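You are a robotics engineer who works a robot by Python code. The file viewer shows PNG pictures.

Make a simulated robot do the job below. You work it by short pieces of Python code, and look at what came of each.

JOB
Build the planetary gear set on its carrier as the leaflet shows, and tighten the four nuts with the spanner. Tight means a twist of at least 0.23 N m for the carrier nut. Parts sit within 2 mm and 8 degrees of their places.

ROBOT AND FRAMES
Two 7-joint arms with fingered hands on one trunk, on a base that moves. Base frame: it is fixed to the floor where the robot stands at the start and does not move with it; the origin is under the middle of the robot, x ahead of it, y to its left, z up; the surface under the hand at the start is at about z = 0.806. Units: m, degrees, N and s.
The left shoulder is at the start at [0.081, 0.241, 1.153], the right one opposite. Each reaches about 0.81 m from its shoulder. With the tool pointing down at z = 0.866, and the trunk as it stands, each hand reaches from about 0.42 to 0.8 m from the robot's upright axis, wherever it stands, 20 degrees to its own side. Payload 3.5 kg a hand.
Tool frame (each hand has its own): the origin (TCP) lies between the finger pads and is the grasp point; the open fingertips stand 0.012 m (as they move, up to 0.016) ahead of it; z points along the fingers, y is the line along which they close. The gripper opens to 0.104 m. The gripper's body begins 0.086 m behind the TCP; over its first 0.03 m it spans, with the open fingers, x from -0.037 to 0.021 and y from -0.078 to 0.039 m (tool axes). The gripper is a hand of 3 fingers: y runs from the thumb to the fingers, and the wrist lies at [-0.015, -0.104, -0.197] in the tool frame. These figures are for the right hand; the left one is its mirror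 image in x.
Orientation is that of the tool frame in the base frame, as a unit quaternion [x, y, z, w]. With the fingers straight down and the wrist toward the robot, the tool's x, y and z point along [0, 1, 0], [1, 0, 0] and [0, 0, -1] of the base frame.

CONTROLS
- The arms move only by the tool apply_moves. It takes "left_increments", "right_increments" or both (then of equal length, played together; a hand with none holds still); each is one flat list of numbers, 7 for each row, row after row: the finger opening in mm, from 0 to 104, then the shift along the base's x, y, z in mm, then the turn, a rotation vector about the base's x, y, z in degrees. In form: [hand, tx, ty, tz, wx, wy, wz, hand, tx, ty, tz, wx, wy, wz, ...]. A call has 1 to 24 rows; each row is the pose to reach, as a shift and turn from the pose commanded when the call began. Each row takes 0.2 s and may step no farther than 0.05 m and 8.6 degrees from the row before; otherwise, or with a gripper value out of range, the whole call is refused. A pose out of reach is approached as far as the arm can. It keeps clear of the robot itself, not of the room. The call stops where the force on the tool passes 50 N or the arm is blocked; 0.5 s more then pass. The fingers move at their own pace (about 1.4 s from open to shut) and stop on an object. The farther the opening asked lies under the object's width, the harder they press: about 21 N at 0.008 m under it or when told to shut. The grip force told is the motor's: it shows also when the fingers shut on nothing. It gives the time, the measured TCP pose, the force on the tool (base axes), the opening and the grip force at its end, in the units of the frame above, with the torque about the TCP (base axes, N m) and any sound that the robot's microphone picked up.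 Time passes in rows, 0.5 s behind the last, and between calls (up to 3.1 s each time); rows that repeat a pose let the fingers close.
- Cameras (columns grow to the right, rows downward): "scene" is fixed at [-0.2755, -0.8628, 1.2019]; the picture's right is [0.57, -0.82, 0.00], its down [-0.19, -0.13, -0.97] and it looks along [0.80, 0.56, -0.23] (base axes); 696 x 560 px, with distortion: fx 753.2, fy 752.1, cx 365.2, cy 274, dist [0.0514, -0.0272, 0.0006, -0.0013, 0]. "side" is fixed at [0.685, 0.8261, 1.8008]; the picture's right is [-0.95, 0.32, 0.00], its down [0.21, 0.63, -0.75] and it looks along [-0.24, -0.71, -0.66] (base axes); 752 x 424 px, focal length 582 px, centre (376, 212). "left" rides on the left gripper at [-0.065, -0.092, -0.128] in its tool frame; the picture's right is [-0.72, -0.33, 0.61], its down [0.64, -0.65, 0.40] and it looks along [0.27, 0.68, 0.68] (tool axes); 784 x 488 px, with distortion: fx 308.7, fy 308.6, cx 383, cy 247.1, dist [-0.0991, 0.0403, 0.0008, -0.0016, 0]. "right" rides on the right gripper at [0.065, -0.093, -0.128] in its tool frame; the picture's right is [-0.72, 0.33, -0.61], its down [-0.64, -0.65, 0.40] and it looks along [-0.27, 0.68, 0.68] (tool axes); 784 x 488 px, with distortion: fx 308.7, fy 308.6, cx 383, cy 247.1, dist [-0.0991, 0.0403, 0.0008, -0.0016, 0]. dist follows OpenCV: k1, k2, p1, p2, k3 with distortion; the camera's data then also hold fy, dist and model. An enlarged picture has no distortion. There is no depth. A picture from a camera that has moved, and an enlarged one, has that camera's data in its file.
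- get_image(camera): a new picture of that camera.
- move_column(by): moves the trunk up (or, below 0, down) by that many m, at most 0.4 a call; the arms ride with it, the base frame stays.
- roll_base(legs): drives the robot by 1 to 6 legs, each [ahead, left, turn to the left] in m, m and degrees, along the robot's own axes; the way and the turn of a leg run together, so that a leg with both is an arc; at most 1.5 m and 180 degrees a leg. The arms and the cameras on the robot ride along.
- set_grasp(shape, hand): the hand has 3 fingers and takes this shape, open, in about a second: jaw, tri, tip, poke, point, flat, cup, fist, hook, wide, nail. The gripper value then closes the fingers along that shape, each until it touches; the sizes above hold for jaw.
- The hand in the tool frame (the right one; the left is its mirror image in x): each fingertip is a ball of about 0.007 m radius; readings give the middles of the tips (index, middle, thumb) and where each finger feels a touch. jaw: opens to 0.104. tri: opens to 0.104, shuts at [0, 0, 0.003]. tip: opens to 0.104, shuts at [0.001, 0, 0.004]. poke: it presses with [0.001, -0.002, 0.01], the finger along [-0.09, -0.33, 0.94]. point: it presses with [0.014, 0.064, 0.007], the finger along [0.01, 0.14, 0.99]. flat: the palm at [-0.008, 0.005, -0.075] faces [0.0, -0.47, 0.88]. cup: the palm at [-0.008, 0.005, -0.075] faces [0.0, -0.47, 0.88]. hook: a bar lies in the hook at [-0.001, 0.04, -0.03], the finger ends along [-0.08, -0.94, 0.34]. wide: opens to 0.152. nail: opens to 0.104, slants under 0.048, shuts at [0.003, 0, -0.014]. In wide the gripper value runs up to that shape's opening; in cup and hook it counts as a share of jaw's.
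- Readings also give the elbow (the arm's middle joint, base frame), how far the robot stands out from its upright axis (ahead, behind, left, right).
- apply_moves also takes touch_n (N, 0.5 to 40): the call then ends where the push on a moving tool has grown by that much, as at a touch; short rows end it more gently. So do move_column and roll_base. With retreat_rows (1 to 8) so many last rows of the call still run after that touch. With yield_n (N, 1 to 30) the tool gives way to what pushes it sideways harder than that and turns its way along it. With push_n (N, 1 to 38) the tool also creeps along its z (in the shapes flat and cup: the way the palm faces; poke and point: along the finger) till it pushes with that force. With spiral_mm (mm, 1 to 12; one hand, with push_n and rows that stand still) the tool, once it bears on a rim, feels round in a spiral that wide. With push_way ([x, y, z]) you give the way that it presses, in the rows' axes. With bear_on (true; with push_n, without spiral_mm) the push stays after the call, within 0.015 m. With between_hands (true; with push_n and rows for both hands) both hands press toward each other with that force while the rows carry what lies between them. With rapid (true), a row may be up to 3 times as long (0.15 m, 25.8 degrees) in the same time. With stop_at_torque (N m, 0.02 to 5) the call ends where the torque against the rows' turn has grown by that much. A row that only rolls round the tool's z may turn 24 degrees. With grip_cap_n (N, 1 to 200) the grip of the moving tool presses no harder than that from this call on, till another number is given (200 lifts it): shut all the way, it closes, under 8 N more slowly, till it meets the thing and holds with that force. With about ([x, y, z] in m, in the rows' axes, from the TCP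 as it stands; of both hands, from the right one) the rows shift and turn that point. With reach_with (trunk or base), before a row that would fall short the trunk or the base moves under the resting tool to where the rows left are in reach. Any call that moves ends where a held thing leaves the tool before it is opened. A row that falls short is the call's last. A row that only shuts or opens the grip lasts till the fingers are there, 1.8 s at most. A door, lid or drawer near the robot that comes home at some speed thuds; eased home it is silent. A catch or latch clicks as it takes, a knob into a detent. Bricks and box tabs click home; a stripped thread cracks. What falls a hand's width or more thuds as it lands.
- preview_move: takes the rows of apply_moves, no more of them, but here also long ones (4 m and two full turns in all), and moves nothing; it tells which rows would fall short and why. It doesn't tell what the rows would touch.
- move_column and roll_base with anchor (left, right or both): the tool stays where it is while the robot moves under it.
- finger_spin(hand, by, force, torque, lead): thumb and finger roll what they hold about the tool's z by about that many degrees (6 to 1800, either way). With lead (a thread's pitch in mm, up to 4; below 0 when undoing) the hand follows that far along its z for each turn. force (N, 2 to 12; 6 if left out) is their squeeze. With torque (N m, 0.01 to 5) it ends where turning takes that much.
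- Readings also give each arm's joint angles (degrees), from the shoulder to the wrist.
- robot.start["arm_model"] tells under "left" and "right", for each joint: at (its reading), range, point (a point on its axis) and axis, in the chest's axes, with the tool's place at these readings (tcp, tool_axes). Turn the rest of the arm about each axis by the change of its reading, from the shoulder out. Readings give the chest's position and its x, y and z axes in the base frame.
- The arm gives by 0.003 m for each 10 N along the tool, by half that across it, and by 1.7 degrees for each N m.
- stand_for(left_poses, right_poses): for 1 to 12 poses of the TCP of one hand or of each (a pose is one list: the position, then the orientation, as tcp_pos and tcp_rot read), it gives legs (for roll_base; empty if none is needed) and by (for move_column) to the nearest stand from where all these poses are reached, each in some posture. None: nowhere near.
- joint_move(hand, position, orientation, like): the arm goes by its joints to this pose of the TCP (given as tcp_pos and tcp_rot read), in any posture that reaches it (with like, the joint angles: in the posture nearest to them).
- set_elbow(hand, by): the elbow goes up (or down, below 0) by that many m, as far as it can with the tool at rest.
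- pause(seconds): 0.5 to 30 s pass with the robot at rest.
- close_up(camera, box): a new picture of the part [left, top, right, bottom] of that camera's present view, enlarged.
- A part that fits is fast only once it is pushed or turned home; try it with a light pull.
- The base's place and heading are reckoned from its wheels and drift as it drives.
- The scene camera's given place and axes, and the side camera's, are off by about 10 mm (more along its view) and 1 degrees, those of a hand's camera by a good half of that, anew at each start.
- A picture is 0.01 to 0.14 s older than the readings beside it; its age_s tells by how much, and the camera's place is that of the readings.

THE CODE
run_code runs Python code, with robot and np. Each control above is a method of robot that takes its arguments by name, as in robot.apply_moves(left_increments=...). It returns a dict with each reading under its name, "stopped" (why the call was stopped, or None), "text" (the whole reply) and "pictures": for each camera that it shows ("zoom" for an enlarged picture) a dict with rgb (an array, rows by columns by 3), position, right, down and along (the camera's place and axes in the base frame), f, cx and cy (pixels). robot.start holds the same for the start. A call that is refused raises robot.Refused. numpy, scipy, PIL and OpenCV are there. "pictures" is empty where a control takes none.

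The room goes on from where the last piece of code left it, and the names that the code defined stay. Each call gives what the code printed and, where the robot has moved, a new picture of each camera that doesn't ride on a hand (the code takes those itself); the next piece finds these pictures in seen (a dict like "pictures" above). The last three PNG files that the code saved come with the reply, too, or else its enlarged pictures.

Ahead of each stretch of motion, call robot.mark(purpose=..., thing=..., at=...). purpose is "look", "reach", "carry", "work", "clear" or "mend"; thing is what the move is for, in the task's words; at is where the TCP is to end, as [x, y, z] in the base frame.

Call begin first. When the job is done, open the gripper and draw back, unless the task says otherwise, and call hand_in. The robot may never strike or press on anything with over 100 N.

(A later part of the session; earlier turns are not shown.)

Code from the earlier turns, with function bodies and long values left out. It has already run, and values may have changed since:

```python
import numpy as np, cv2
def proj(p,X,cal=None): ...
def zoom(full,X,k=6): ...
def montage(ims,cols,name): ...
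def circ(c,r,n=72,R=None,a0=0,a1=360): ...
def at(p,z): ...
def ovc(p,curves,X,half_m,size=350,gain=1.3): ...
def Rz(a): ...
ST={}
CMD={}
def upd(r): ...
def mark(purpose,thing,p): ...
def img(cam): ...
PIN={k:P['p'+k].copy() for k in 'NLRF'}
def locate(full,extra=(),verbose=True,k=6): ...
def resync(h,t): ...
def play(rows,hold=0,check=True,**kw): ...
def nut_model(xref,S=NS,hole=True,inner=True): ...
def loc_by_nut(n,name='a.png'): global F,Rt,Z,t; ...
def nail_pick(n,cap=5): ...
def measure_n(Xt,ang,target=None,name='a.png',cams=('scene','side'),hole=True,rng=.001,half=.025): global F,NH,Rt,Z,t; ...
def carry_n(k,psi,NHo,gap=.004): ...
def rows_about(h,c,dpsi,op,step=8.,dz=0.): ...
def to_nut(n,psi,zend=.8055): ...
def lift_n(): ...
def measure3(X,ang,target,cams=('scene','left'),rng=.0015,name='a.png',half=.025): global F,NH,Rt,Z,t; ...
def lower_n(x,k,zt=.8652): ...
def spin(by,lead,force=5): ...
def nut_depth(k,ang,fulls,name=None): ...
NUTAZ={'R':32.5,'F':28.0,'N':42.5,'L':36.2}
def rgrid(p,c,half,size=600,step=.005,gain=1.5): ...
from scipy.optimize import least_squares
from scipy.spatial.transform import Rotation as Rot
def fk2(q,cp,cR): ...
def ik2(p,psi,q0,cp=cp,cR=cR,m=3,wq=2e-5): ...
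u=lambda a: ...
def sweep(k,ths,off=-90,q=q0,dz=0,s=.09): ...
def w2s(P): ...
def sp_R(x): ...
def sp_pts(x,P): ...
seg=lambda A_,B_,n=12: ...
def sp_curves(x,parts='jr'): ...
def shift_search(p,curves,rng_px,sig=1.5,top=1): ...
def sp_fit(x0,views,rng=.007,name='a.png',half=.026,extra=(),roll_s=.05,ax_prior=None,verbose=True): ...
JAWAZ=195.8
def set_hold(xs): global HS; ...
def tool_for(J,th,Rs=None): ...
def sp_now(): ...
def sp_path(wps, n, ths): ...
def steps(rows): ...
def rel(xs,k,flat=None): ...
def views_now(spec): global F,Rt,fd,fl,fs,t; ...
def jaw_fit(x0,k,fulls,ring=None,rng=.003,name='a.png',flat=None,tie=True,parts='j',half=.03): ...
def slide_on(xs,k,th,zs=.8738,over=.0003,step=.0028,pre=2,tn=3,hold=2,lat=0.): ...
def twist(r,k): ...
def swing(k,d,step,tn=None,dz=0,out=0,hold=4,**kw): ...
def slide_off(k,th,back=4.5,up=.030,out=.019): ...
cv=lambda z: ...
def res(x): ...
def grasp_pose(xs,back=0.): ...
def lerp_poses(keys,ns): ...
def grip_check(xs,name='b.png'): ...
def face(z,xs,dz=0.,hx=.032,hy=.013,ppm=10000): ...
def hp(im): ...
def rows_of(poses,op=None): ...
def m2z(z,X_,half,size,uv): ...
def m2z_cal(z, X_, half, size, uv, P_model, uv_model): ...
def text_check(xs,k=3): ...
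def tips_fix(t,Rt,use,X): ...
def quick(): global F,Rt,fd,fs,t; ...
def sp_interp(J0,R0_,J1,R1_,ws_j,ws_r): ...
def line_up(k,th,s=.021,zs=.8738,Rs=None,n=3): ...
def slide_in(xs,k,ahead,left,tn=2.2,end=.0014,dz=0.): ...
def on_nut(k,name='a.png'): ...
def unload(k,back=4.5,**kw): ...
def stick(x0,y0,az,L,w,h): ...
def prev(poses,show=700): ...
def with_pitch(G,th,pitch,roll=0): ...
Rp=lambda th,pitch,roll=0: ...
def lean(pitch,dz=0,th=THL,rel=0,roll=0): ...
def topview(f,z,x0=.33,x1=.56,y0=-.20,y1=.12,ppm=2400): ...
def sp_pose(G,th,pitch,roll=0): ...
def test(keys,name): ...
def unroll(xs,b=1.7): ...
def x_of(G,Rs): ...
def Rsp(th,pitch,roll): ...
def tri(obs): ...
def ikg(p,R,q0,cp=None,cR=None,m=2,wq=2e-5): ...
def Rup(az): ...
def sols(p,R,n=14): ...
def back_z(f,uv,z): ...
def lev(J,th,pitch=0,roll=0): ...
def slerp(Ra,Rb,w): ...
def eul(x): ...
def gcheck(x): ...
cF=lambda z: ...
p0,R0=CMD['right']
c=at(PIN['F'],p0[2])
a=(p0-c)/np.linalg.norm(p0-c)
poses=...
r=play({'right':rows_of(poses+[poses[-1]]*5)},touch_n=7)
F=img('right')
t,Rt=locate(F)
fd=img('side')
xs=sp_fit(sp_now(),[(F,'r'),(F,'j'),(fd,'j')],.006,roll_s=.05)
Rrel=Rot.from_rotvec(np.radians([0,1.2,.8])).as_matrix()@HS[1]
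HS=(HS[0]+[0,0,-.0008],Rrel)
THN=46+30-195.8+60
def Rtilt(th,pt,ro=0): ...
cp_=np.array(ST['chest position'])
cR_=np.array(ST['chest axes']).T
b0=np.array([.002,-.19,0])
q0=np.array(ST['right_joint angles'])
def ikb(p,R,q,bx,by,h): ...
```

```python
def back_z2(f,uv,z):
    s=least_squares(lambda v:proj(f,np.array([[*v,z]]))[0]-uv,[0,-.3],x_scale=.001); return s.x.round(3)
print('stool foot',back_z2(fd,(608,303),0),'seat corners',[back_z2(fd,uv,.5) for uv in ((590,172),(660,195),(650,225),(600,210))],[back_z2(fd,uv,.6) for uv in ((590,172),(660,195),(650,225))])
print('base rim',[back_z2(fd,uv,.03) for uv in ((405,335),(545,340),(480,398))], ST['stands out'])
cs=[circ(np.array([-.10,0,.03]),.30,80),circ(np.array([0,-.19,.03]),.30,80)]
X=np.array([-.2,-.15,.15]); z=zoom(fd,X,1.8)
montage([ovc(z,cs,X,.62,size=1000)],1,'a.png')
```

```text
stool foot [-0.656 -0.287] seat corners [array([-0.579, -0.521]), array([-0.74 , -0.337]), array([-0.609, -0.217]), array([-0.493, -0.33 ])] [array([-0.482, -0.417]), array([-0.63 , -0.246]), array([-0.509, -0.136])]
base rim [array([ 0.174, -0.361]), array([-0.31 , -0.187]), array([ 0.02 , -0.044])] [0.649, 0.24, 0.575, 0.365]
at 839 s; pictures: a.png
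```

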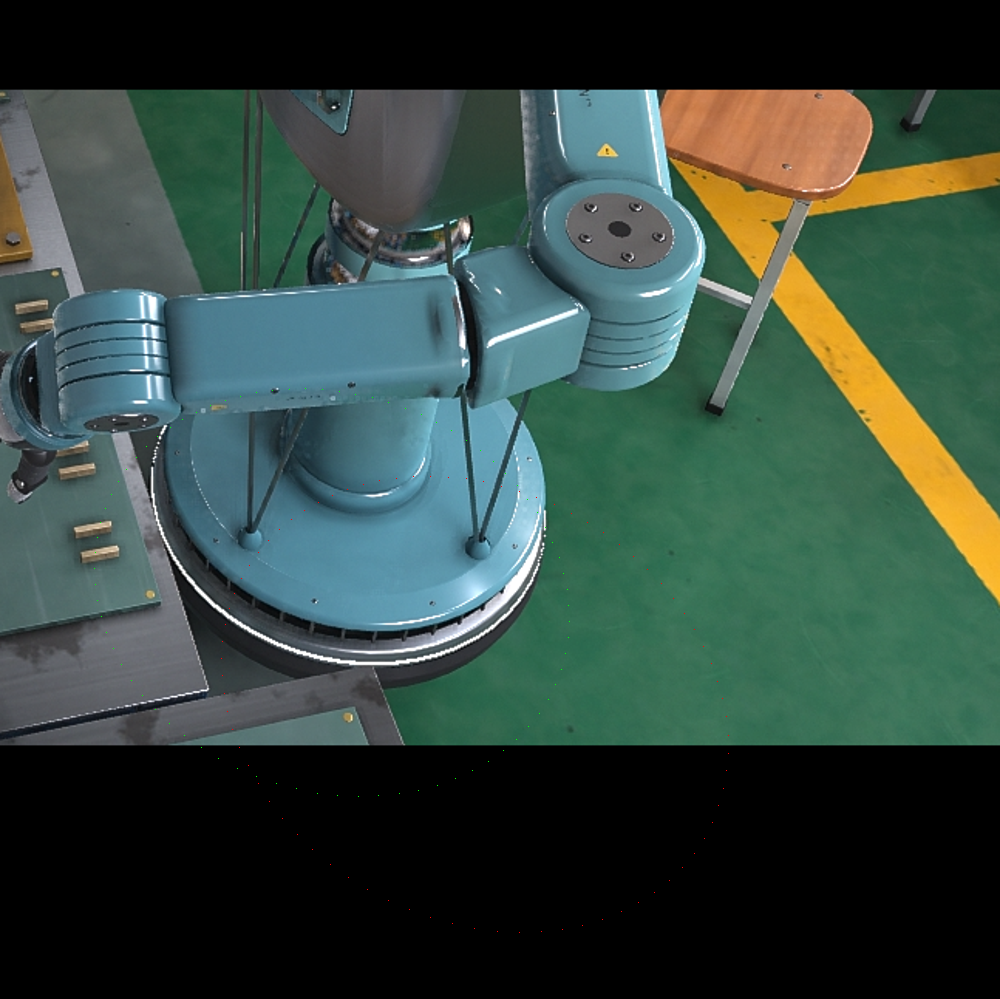

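```python
TF=-29.8
K=[(.0023,.8722,-32.3,.7),(.0023,.8728,-30.1,.7),(.004,.873,TF,.7),(.008,.8735,TF,.7),(.013,.874,TF,.7),(.019,.875,TF,.7),(.022,.880,TF,.7),(.023,.891,TF,.7)]
poses=[lev(cF(z)-s*u(th+JAWAZ),th,.5,ro) for s,z,th,ro in K]
BM=np.array([-.10,.19,0])
pN,RN_=tool_for(at(PIN['N'],.908),None,Rtilt(THN,11.5)); pe=pN-BM
p1,R1=poses[-1]
for w,wz in ((.04,.55),(.13,.85),(.26,1),(.41,1),(.56,1),(.71,1),(.84,1),(.94,1),(1,1)):
    p=p1+(pe-p1)*w; p[2]=p1[2]+(pe[2]-p1[2])*wz; poses.append((p,slerp(R1,RN_,w)))
rr=rows_of(poses); n=len(rr); print(rr[:3,1:].round(1),steps(rr),pe)
wl=np.clip((np.arange(n)-5)/(n-6),0,1); wl=wl*wl*(3-2*wl); rl=np.array([[25,*(np.array([-50,-30,70])*w),0,0,0] for w in wl])
pv=robot.preview_move(right_increments=rr.ravel().tolist(),left_increments=rl.ravel().tolist()); print(pv['text'][:300])
if 'every row' in pv['text']:
    mark('carry','spanner off the far nut, toward the near nut',pe)
    r=play({'right':rr,'left':rl}); print(ST['right_fingertips'],ST['right_joint angles'],ST['right_elbow'])
    quick(); xs=sp_fit(sp_now(),[(F,'r'),(F,'j'),(fd,'j'),(fd,'r')],.008,roll_s=.05); gcheck(xs)
```

```text
[[ 1.7  2.4  0.4 -0.  -0.2  2.7]
 [ 3.7  5.7  1.  -0.  -0.2  4.9]
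 [ 5.6  5.8  1.2 -0.  -0.2  5.2]] (np.float64(32.7), np.float64(4.8)) [ 0.6043 -0.4811  0.9248]
every row is in reach
left fingertips at the last pose, as now bent (base frame): [[0.49, 0.146, 0.992], [0.484, 0.169, 1.043], [0.468, 0.177, 0.993]]
right fingertips at the last pose, as now bent (base frame): [[0.611, -0.49, 0.923], [0.603, -0.473, 0.92], [0.607, -0.482, 0.932]]
t=842.9 right tcp [ 0.6065 -0.4838  0.926 ] psi -122.6 err [ 2.2 -2.7  1.2] [-0.1  0.4 -0.2] F [0.0, -0.3, -1.1] T [0.01, 0.02, -0.02] open 0.0001 grip 10.1 | stopped: None
t=842.9 left tcp [0.4787 0.161  0.9953] psi -54.6 err [ 0.2  0.5 -0.1] [0.1 0.  0.4] F [-0.4, 0.0, 1.4] T [0.0, -0.03, -0.03] open 0.0239 grip 0.1 | stopped: None
[[0.0084, 0.0027, 0.004], [-0.0089, 0.004, 0.0031], [0.0006, -0.0068, 0.0015]] [28.0, 23.2, 5.4, 109.4, 40.4, -83.6, 158.7] [0.196, -0.5517, 0.9008]
   right r [-2.  -0.2] 0.68;   right j [3.5 2.5] 0.72;   side j [ 0.7 -2.3] 0.69;   side r [-2.3  1.8] 0.66;
 spanner G [ 0.6028 -0.4744  0.9262] J [ 0.5509 -0.4008  0.9128] theta -56.57 pitch(ring up) 8.29 roll 3.91 [0.43, 0.83, 0.77, 0.96]
 th/pitch/roll [-56.86   8.32   3.96] G in tool [-7.9 -0.1  1.8] rot in tool [ 7.1 -5.4 -4.7]
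at 843 s; pictures: scene, side, a.png
```

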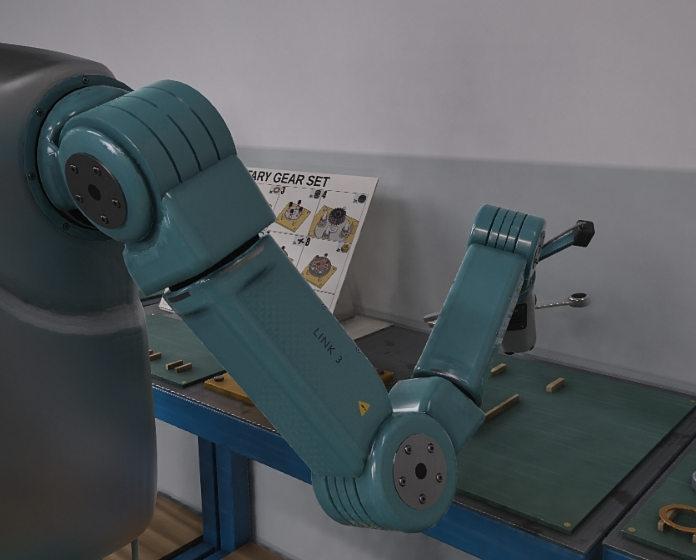

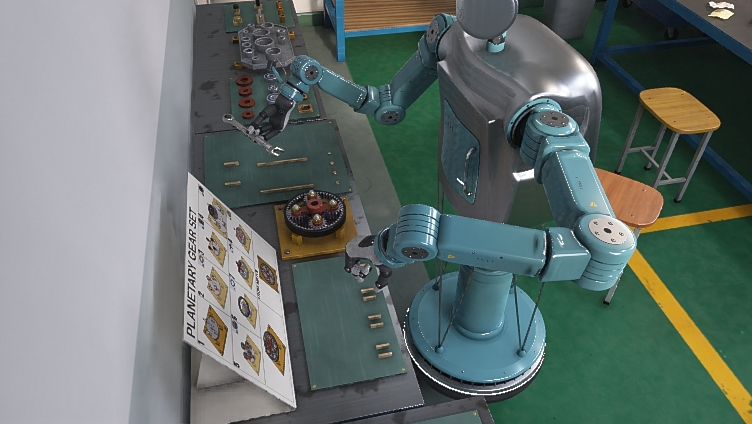

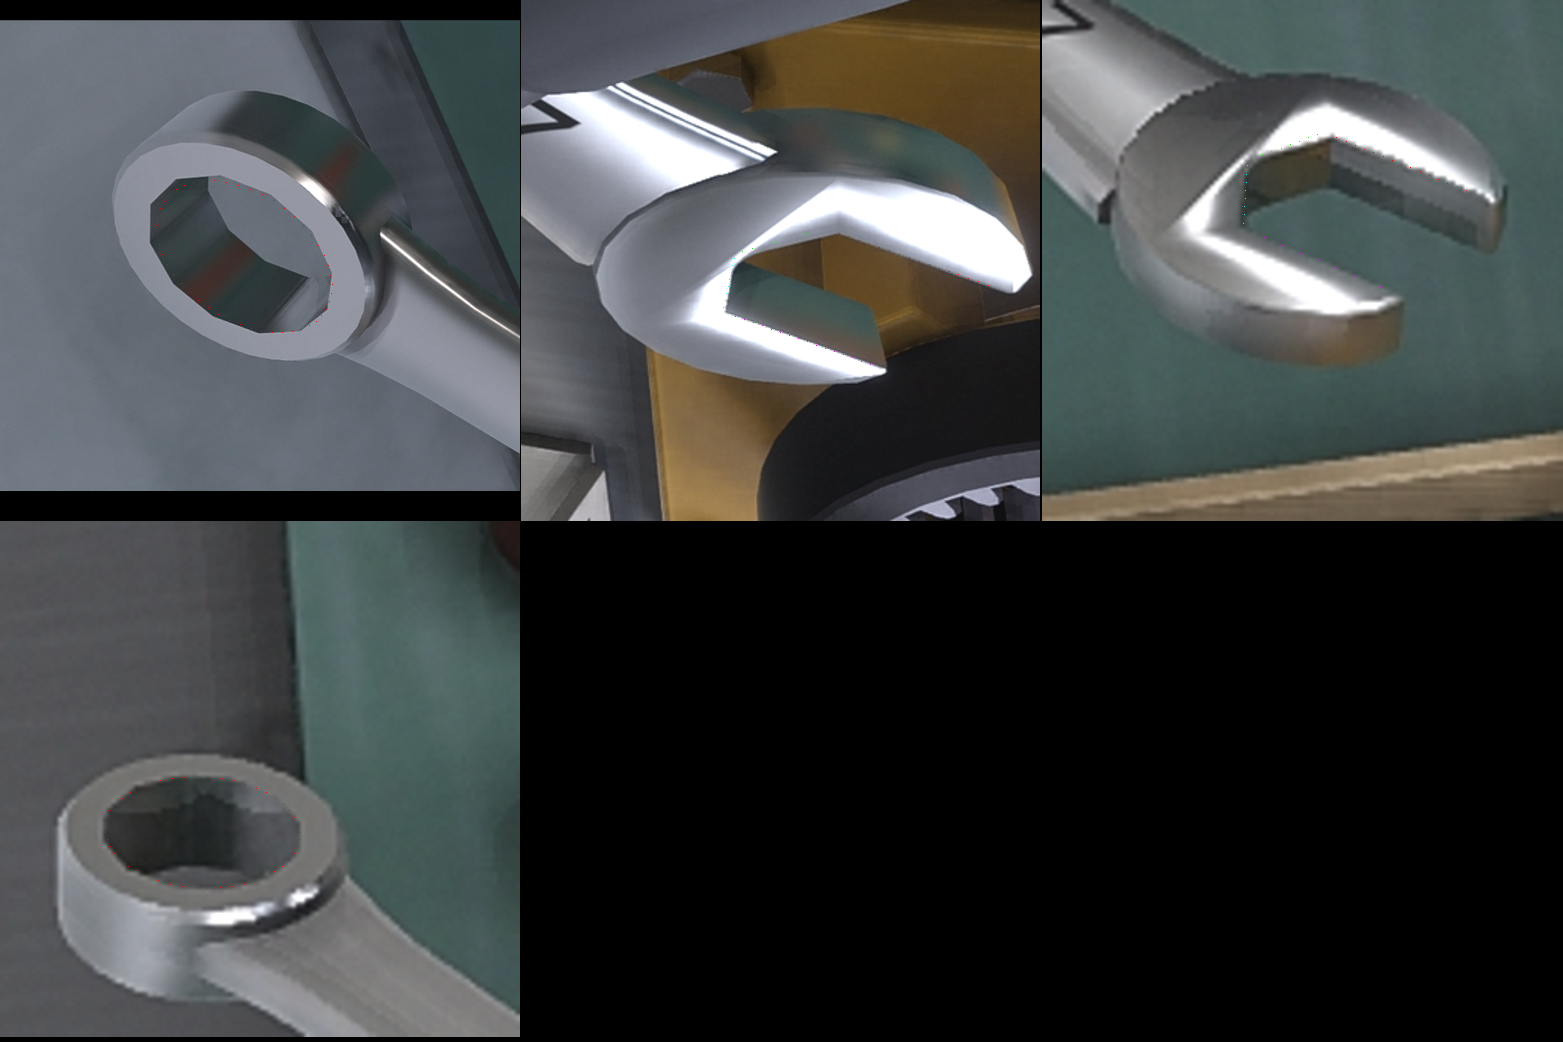

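```python
mark('carry','spanner to the near nut',pN)
r=robot.roll_base(legs=[[-.10,.19,0]]); upd(r); print(r['stopped'],ST['robot x, y, heading'],ST['right_tcp_pos'],ST['right_fingertips'],ST['right_opening'])
def take(h): CMD[h]=(np.array(ST[h+'_tcp_pos']),Rot.from_quat(ST[h+'_tcp_rot']).as_matrix())
CMD['right']=(CMD['right'][0]+BM,CMD['right'][1]); CMD['left']=(CMD['left'][0]+BM,CMD['left'][1])
print(CMD['right'][0],np.degrees(Rot.from_matrix(Rot.from_quat(ST['right_tcp_rot']).as_matrix()@CMD['right'][1].T).as_rotvec()).round(2))
F=img('right'); t,Rt=locate(F); fs=img('scene'); fd=img('side')
x0=xs.copy(); x0[:3]+=BM
xs=sp_fit(x0,[(F,'r'),(F,'j'),(fd,'j'),(fd,'r'),(fs,'j')],.008,roll_s=.05); gcheck(xs); rel(xs,'N')
```

```text
None [-0.1018, 0.0011, 0.4] [0.5046, -0.2909, 0.9265] [[0.0094, 0.0023, 0.0039], [-0.0089, 0.004, 0.0031], [0.0006, -0.0068, 0.0015]] 0.0001
[ 0.5043 -0.2911  0.9248] [-0.17  0.33  0.09]
loc ['dR_nl', 'dR_fl', 'L'] maxres 1.0 stn [-0.4 -0.7 -0.2] [-0.12  0.17  0.05] tool [ 0.5045 -0.2908  0.9255] minus cmd [0.2 0.3 0.7] [-0.27  0.45  0.06]
   right r [1.3 0.2] 0.62;   right j [-1.7 -0.8] 0.79;   side j [-4.2  1.2] 0.48;   side r [ 0.8 -0.5] 0.86;   scene j [0.2 4.7] 0.1;
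 spanner G [ 0.5027 -0.2835  0.9256] J [ 0.453  -0.2086  0.9107] theta -58.09 pitch(ring up) 9.27 roll 4.43 [0.61, 0.79, 0.85, 1.0, 0.15]
 th/pitch/roll [-58.46   9.31   4.5 ] G in tool [-7.4 -0.9  1.7] rot in tool [ 7.7 -3.4 -5.6]
 nut ahead -0.05 left -1.47 up -37.17 mm; jaw minus nut 1.71 deg
at 845 s; pictures: scene, side, a.png
```

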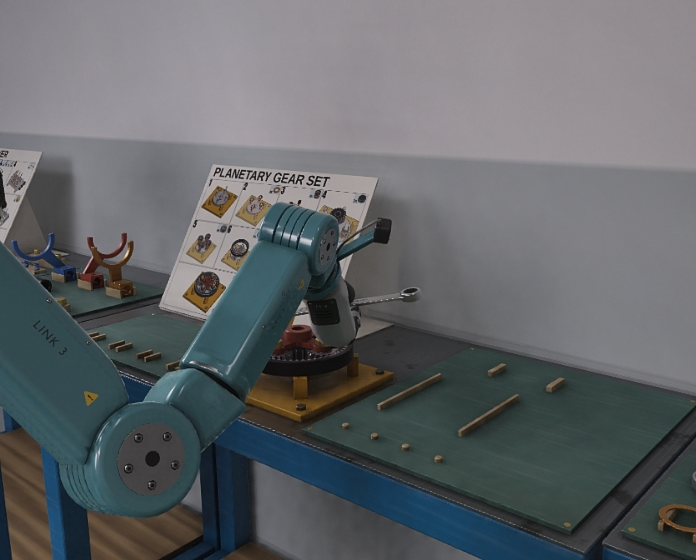

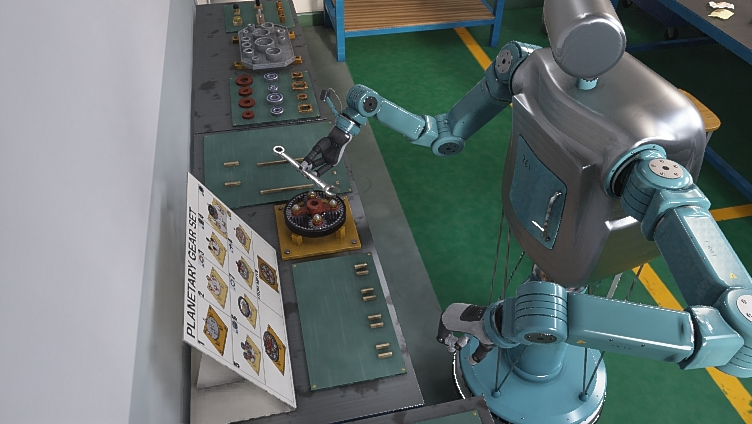

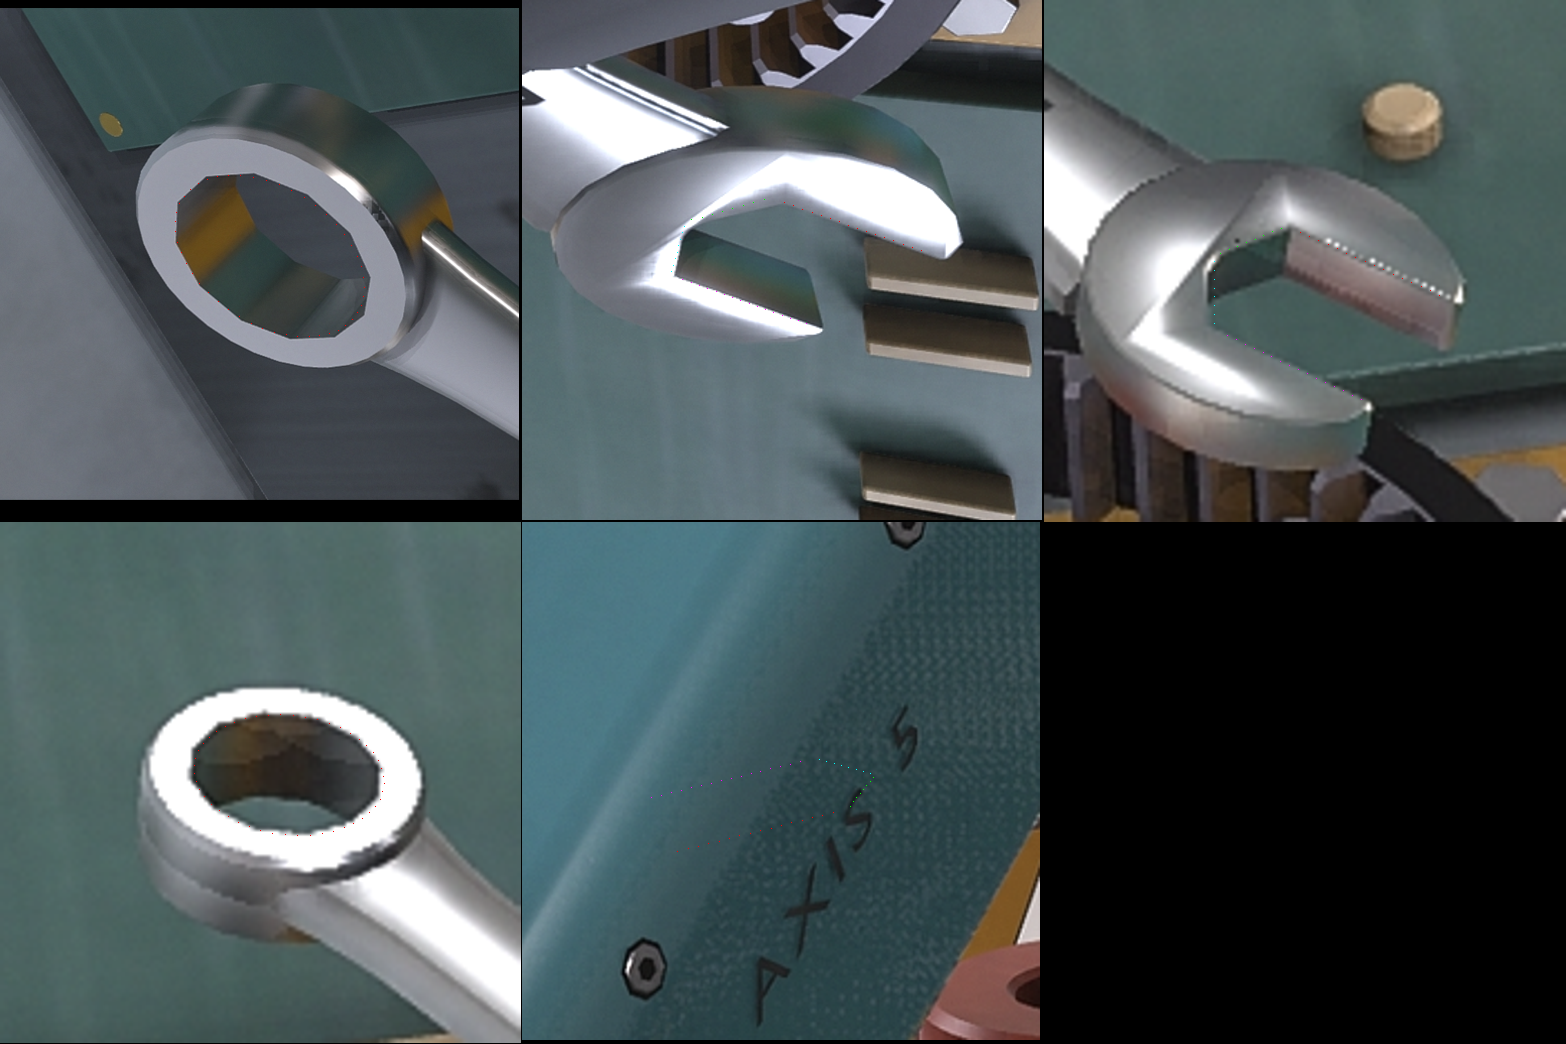

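```python
resync('right',t)
xs=sp_fit(xs,[(F,'r'),(F,'j'),(fd,'j'),(fd,'r')],.002,roll_s=.05,verbose=False); set_hold(xs)
aj=THN+JAWAZ; cN=lambda z:at(PIN['N'],z)
def posN(z,s,e,th=THN,pt=11.5,ro=1.): a=th+JAWAZ; return tool_for(cN(z)-s/1000*u(a)+e/1000*u(a+90),None,Rtilt(th,pt,ro))
key=posN(.8835,3,.5,ro=2); p0,R0=CMD['right']
poses=[(p0+(key[0]-p0)*np.array([a,a,b]),slerp(R0,key[1],a)) for a,b in ((.3,.12),(.75,.38),(1,.66),(1,.86),(1,.97),(1,1))]
pv=prev(poses+[posN(.8745,2.4,0,th) for th in np.arange(THN,-86,-4)],300)
mark('work','near nut: spanner on and tighten',posN(.8745,2.4,0)[0])
r=play({'right':rows_of(poses+[poses[-1]]*3)}); print(ST['right_fingertips'],r.get('right_touch'),r.get('right_mean force'),ST['right_joint angles'])
F=img('right'); t,Rt=locate(F); resync('right',t); fs=img('scene'); fd=img('side')
xs=sp_fit(sp_now(),[(F,'r'),(F,'j'),(fd,'j'),(fd,'r')],.005,roll_s=.05); gcheck(xs); rel(xs,'N')
Xh=np.array([.475,-.275,.87]); montage([ovc(zoom(fd,Xh,5),[],Xh,.075,size=780),ovc(zoom(fs,Xh,4),[],Xh,.075,size=780)],2,'b.png')
```

```text
spanner G [ 0.5026 -0.2834  0.9257] J [ 0.4528 -0.2086  0.9107] theta -58.07 pitch(ring up) 9.28 roll 4.29 [0.55, 0.88, 0.81, 1.0]
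every row is in reach
right fingertips at the last pose, as now bent (base frame): [[0.471, -0.316, 0.891], [0.469, -0.298, 0.887], [0.469, -0.306, 0.898]]
t=846.7 right tcp [ 0.5055 -0.2932  0.9001] psi -113.9 err [ 0.8  0.4 -0.2] [-0.3  0.5  0.1] F [-0.5, 0.5, -1.5] T [-0.04, 0.0, -0.01] open 0.0001 grip 9.9 | stopped: None
[[0.0094, 0.0023, 0.0039], [-0.0089, 0.004, 0.0031], [0.0006, -0.0068, 0.0015]] [[0.0088, 0.0003, 0.0029], [-0.0091, 0.0021, 0.0024], [-0.0006, -0.0042, 0.0017]] [0.04, 0.25, -1.49] [25.0, 18.5, 7.6, 108.4, 35.6, -80.4, 154.6]
loc ['dR_nl', 'dR_fl', 'N', 'L', 'F'] maxres 1.2 stn [-0.4 -0.6 -0.5] [-0.17  0.29  0.14] tool [ 0.5051 -0.293   0.8998] minus cmd [ 0.4  0.6 -0.6] [-0.43  0.65  0.13]
   right r [-0.2  0.7] 0.75;   right j [ 0.8 -0.2] 0.75;   side j [ 0.3 -0.2] 0.53;   side r [-0.3  0. ] 0.87;
 spanner G [ 0.503  -0.2856  0.9   ] J [ 0.4558 -0.2095  0.8831] theta -59.75 pitch(ring up) 10.50 roll 4.76 [0.76, 0.77, 0.81, 1.0]
 th/pitch/roll [-60.19  10.56   4.85] G in tool [-7.5 -1.1  1.3] rot in tool [ 7.6 -3.4 -5.6]
 nut ahead 2.66 left -0.18 up -9.55 mm; jaw minus nut 0.05 deg
at 847 s; pictures: scene, side, a.png, b.png
```

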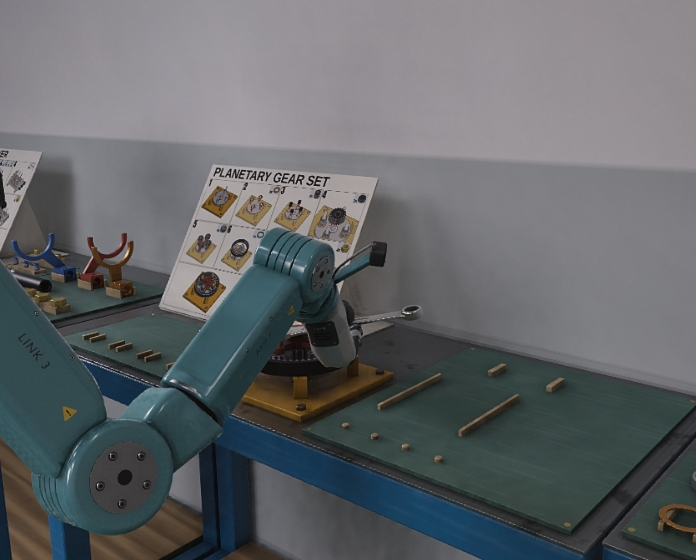

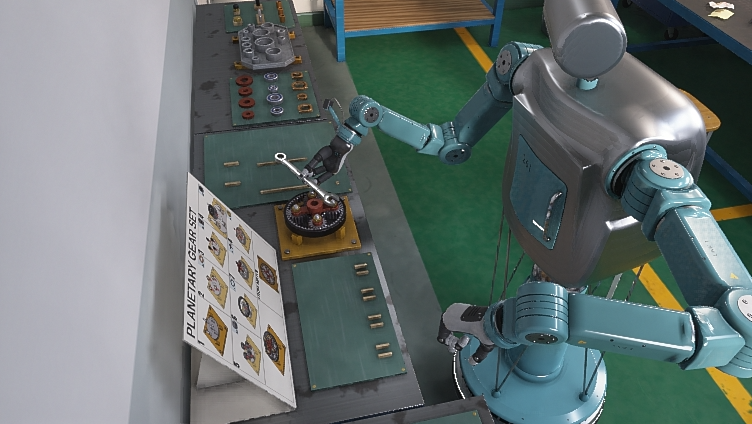

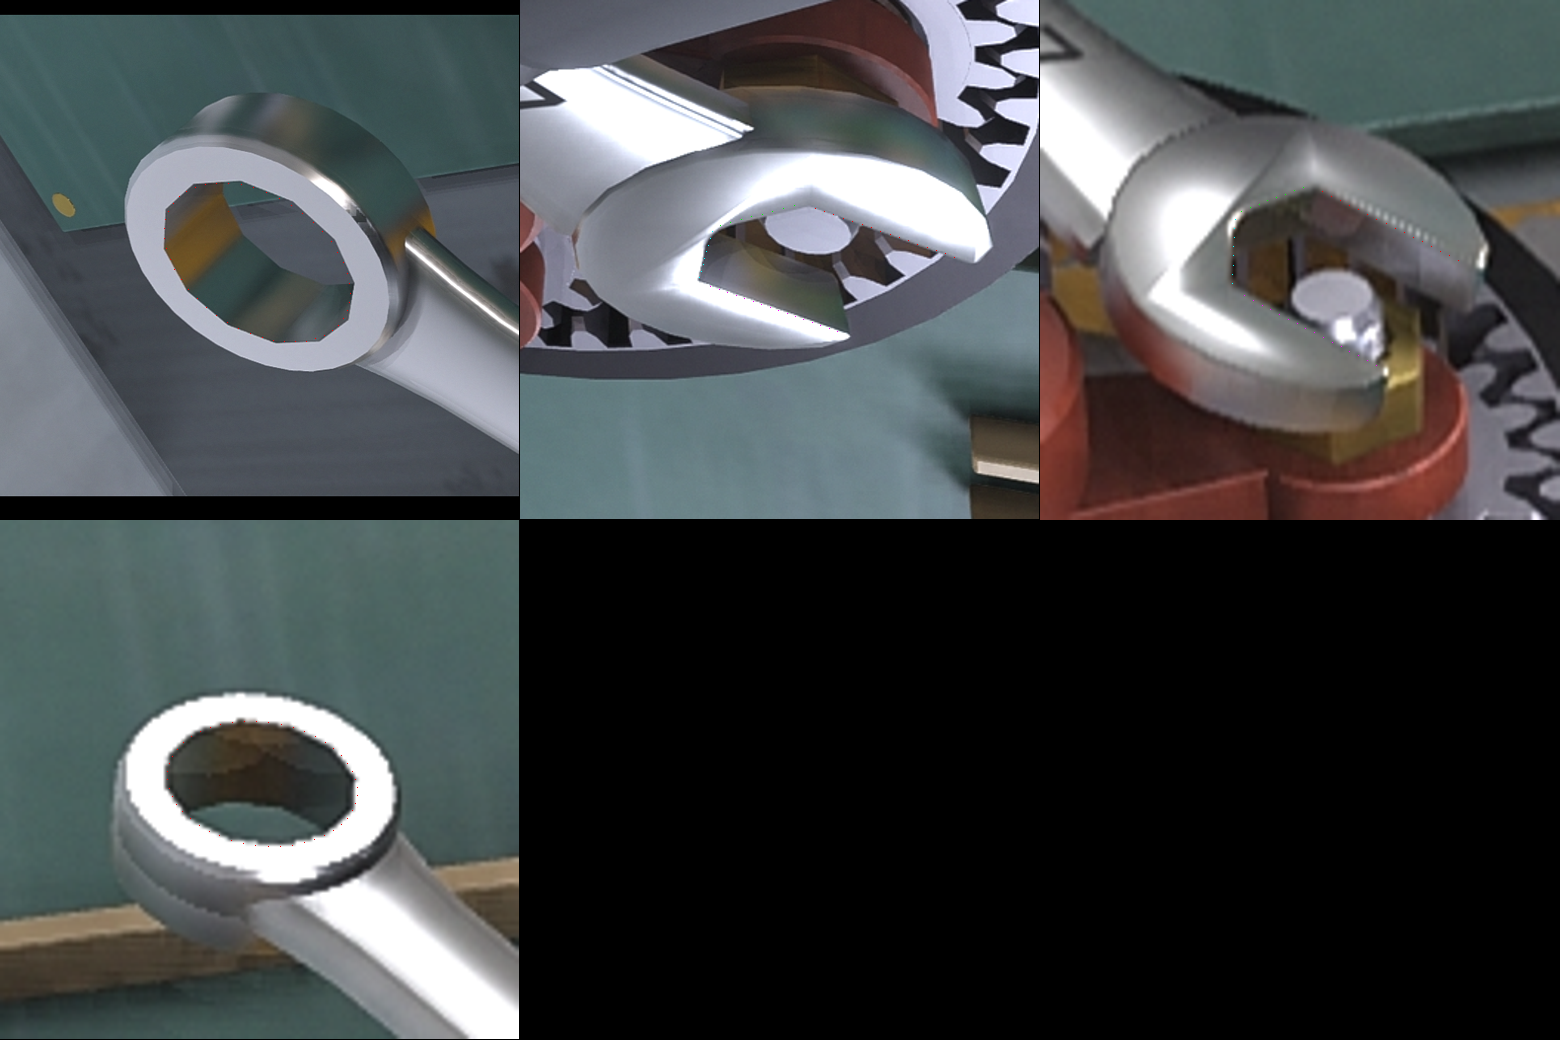

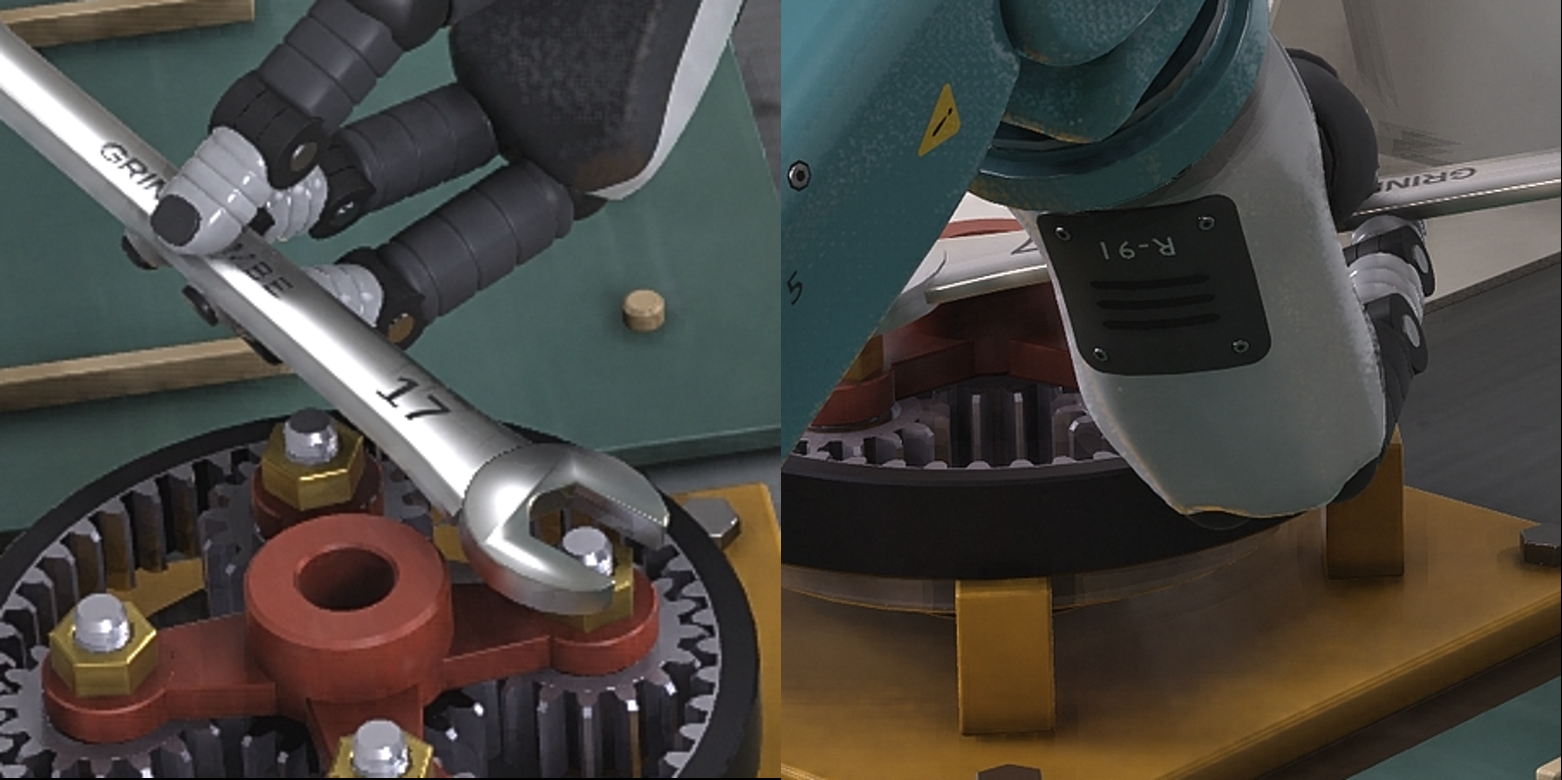

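```python
set_hold(xs); F0=np.array([.07,.1,-1.52])
K=[(.8818,.6,2),(.8805,.8,2),(.8795,.6,2),(.879,.2,2),(.8785,-.2,2),(.878,-.6,2),(.8775,-1.,1.8),(.877,-1.1,1.5),(.8762,-.7,1.2),(.8753,-.3,1),(.8746,0,1)]
poses=[posN(z,3,e,pt=11.8,ro=ro) for z,e,ro in K]
r=play({'right':rows_of(poses+[poses[-1]]*3)}); print(ST['right_fingertips'],r.get('right_touch'),r.get('right_mean force'))
F=img('right'); t,Rt=locate(F); resync('right',t); fs=img('scene'); fd=img('side')
xs=sp_fit(sp_now(),[(F,'r'),(F,'j'),(fd,'j'),(fd,'r')],.007,roll_s=.05); gcheck(xs); rel(xs,'N'); print('stud R top in spanner frame',(sp_R(xs).T@(PIN['R']-xs[:3])*1000).round(1))
montage([ovc(zoom(fd,Xh,5),[],Xh,.075,size=780),ovc(zoom(fs,Xh,4),[],Xh,.075,size=780)],2,'b.png')
```

```text
t=849.6 right tcp [ 0.5064 -0.294   0.8931] psi -112.7 err [ 1. -1.  1.] [-0.1  0.3  0.3] F [-1.5, 0.0, -0.5] T [0.0, 0.04, -0.02] open 0.0001 grip 10.0 | stopped: None
[[0.0094, 0.0023, 0.0039], [-0.0089, 0.004, 0.0031], [0.0006, -0.0068, 0.0015]] [[0.0095, 0.0012, 0.0037], [-0.0073, 0.0018, 0.0028], [0.0005, -0.0035, 0.0034]] [-0.43, 0.01, -1.31]
loc ['dR_nl', 'dR_fl', 'N', 'L', 'F'] maxres 1.0 stn [-1.1  0.7 -0.8] [-0.15  0.18  0.04] tool [ 0.505  -0.2932  0.893 ] minus cmd [-0.3 -0.3  0.9] [-0.38  0.55  0.26]
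   right r [0.5 0.2] 0.72;   right j [3.3 2.8] 0.64;   side j [ 1. -2.] 0.5;   side r [-1.3  1.8] 0.83;
 spanner G [ 0.503  -0.2858  0.8936] J [ 0.4523 -0.2114  0.8799] theta -57.46 pitch(ring up) 8.44 roll 4.95 [0.88, 0.73, 0.94, 1.0]
 th/pitch/roll [-57.83   8.47   5.01] G in tool [-7.5 -1.5  1.2] rot in tool [ 8.4 -5.8 -3.1]
 nut ahead 1.29 left -3.94 up -6.45 mm; jaw minus nut 2.34 deg
stud R top in spanner frame [-30.7   8.2  -8.3]
at 850 s; pictures: scene, side, a.png, b.png
```

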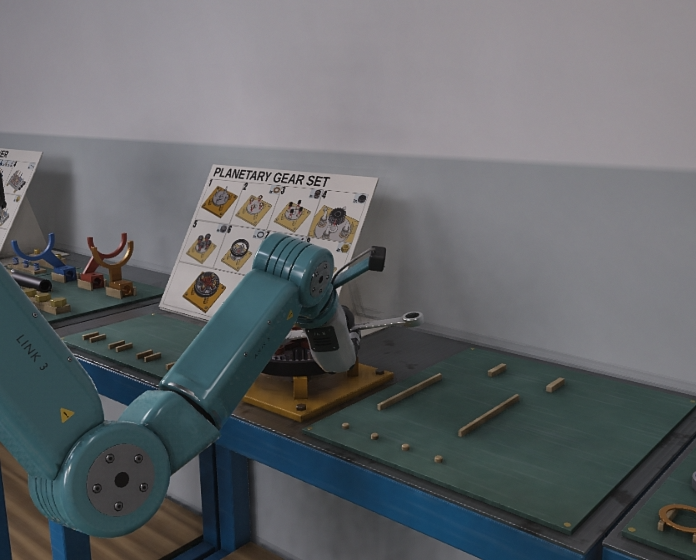

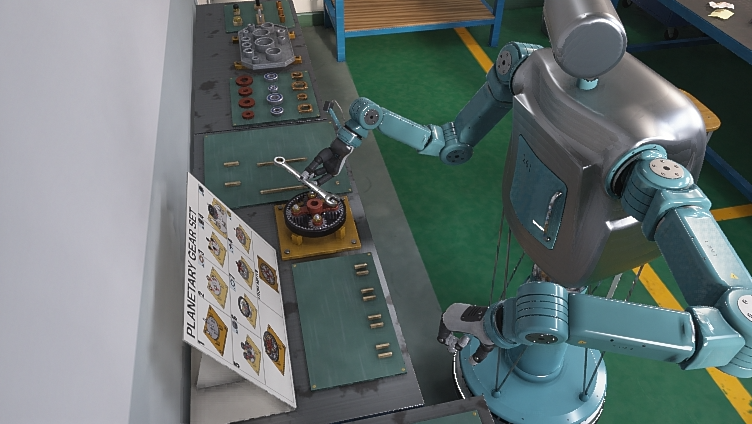

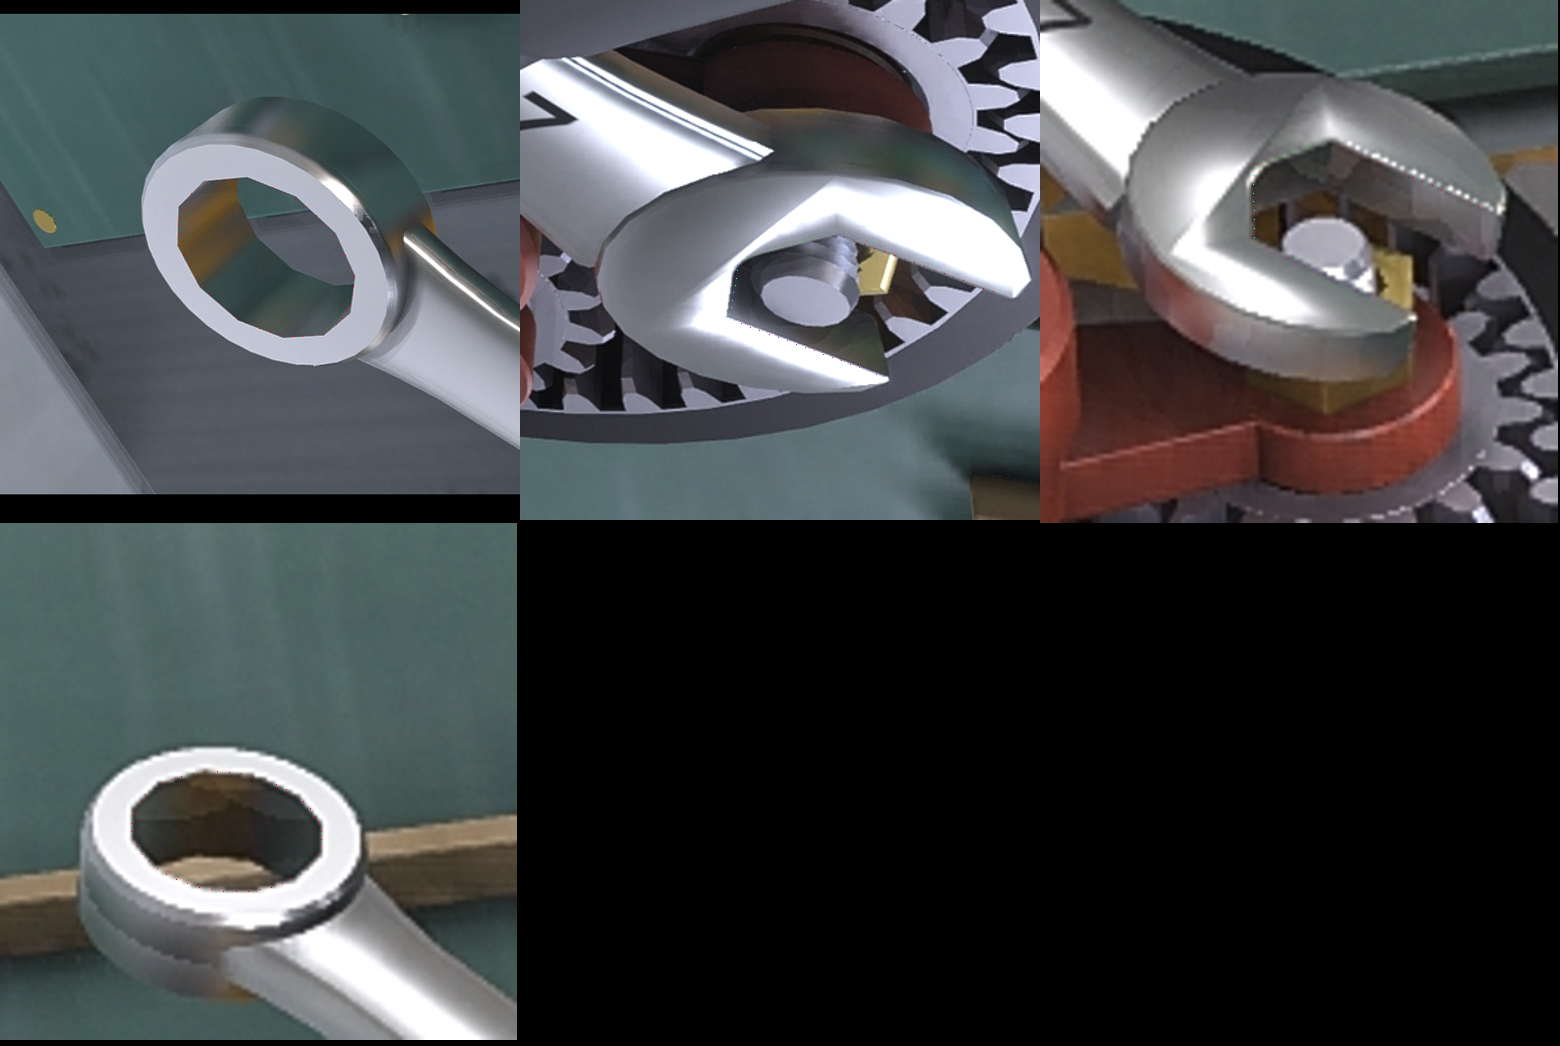

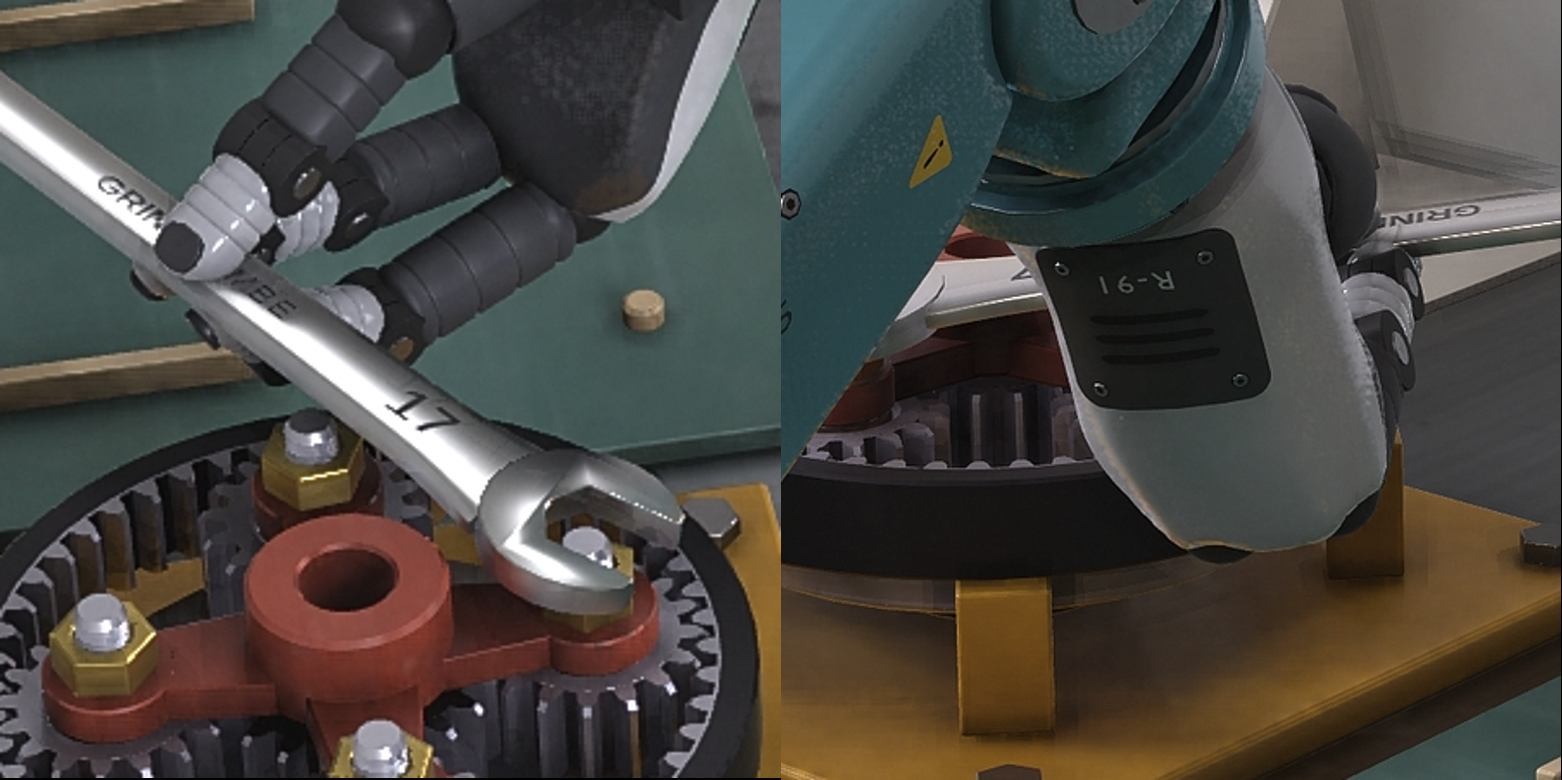

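```python
K=[(.876,-.3,1.5),(.8775,-.6,2),(.8782,-1.,2),(.8784,-1.4,2),(.8784,-1.8,2),(.8783,-2.2,2),(.878,-2.6,1.8),(.8772,-2.4,1.5),(.8763,-1.7,1.2),(.8754,-1.,1),(.8746,-.4,1)]
poses=[posN(z,3.2,e,pt=11.8,ro=ro) for z,e,ro in K]
r=play({'right':rows_of(poses+[poses[-1]]*3)}); print(ST['right_fingertips'],r.get('right_touch'),r.get('right_mean force'))
F=img('right'); t,Rt=locate(F); resync('right',t); fs=img('scene'); fd=img('side')
xs=sp_fit(sp_now(),[(F,'r'),(F,'j'),(fd,'j'),(fd,'r')],.007,roll_s=.05); gcheck(xs); rel(xs,'N'); print('stud R top in spanner frame',(sp_R(xs).T@(PIN['R']-xs[:3])*1000).round(1))
montage([ovc(zoom(fd,Xh,5),[],Xh,.075,size=780),ovc(zoom(fs,Xh,4),[],Xh,.075,size=780)],2,'b.png')
```

```text
t=852.5 right tcp [ 0.5066 -0.2927  0.8935] psi -112.5 err [0.8 0.1 1.4] [0.1 0.2 0.1] F [0.6, -0.4, -0.7] T [0.03, 0.03, -0.02] open 0.0001 grip 9.6 | stopped: None
[[0.0089, 0.0012, 0.0039], [-0.0094, 0.0024, 0.0039], [0.0003, -0.0073, 0.002]] [[0.0084, -0.0001, 0.0044], [-0.008, 0.0007, 0.0031], [-0.0001, -0.0044, 0.003]] [-0.14, -0.27, -0.15]
loc ['dR_nl', 'dR_fl', 'N', 'L', 'F'] maxres 1.1 stn [ 0.2  0.5 -0.9] [-0.09  0.22  0.15] tool [ 0.5057 -0.2918  0.8921] minus cmd [-0.1  1.1 -0.1] [-0.08  0.34  0.28]
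   right r [0.2 1.2] 0.63;   right j [3.5 4. ] 0.69;   side j [ 1.5 -2.5] 0.56;   side r [-1.8  1.8] 0.83;
 spanner G [ 0.5039 -0.284   0.8932] J [ 0.4528 -0.2098  0.88  ] theta -57.32 pitch(ring up) 8.26 roll 1.95 [0.73, 0.77, 0.94, 1.0]
 th/pitch/roll [-57.47   8.29   1.97] G in tool [-7.6 -2.1  1.6] rot in tool [ 5.1 -6.1 -3.2]
 nut ahead 0.56 left -2.45 up -6.51 mm; jaw minus nut 2.48 deg
stud R top in spanner frame [-29.5   7.   -7.6]
at 853 s; pictures: scene, side, a.png, b.png
```

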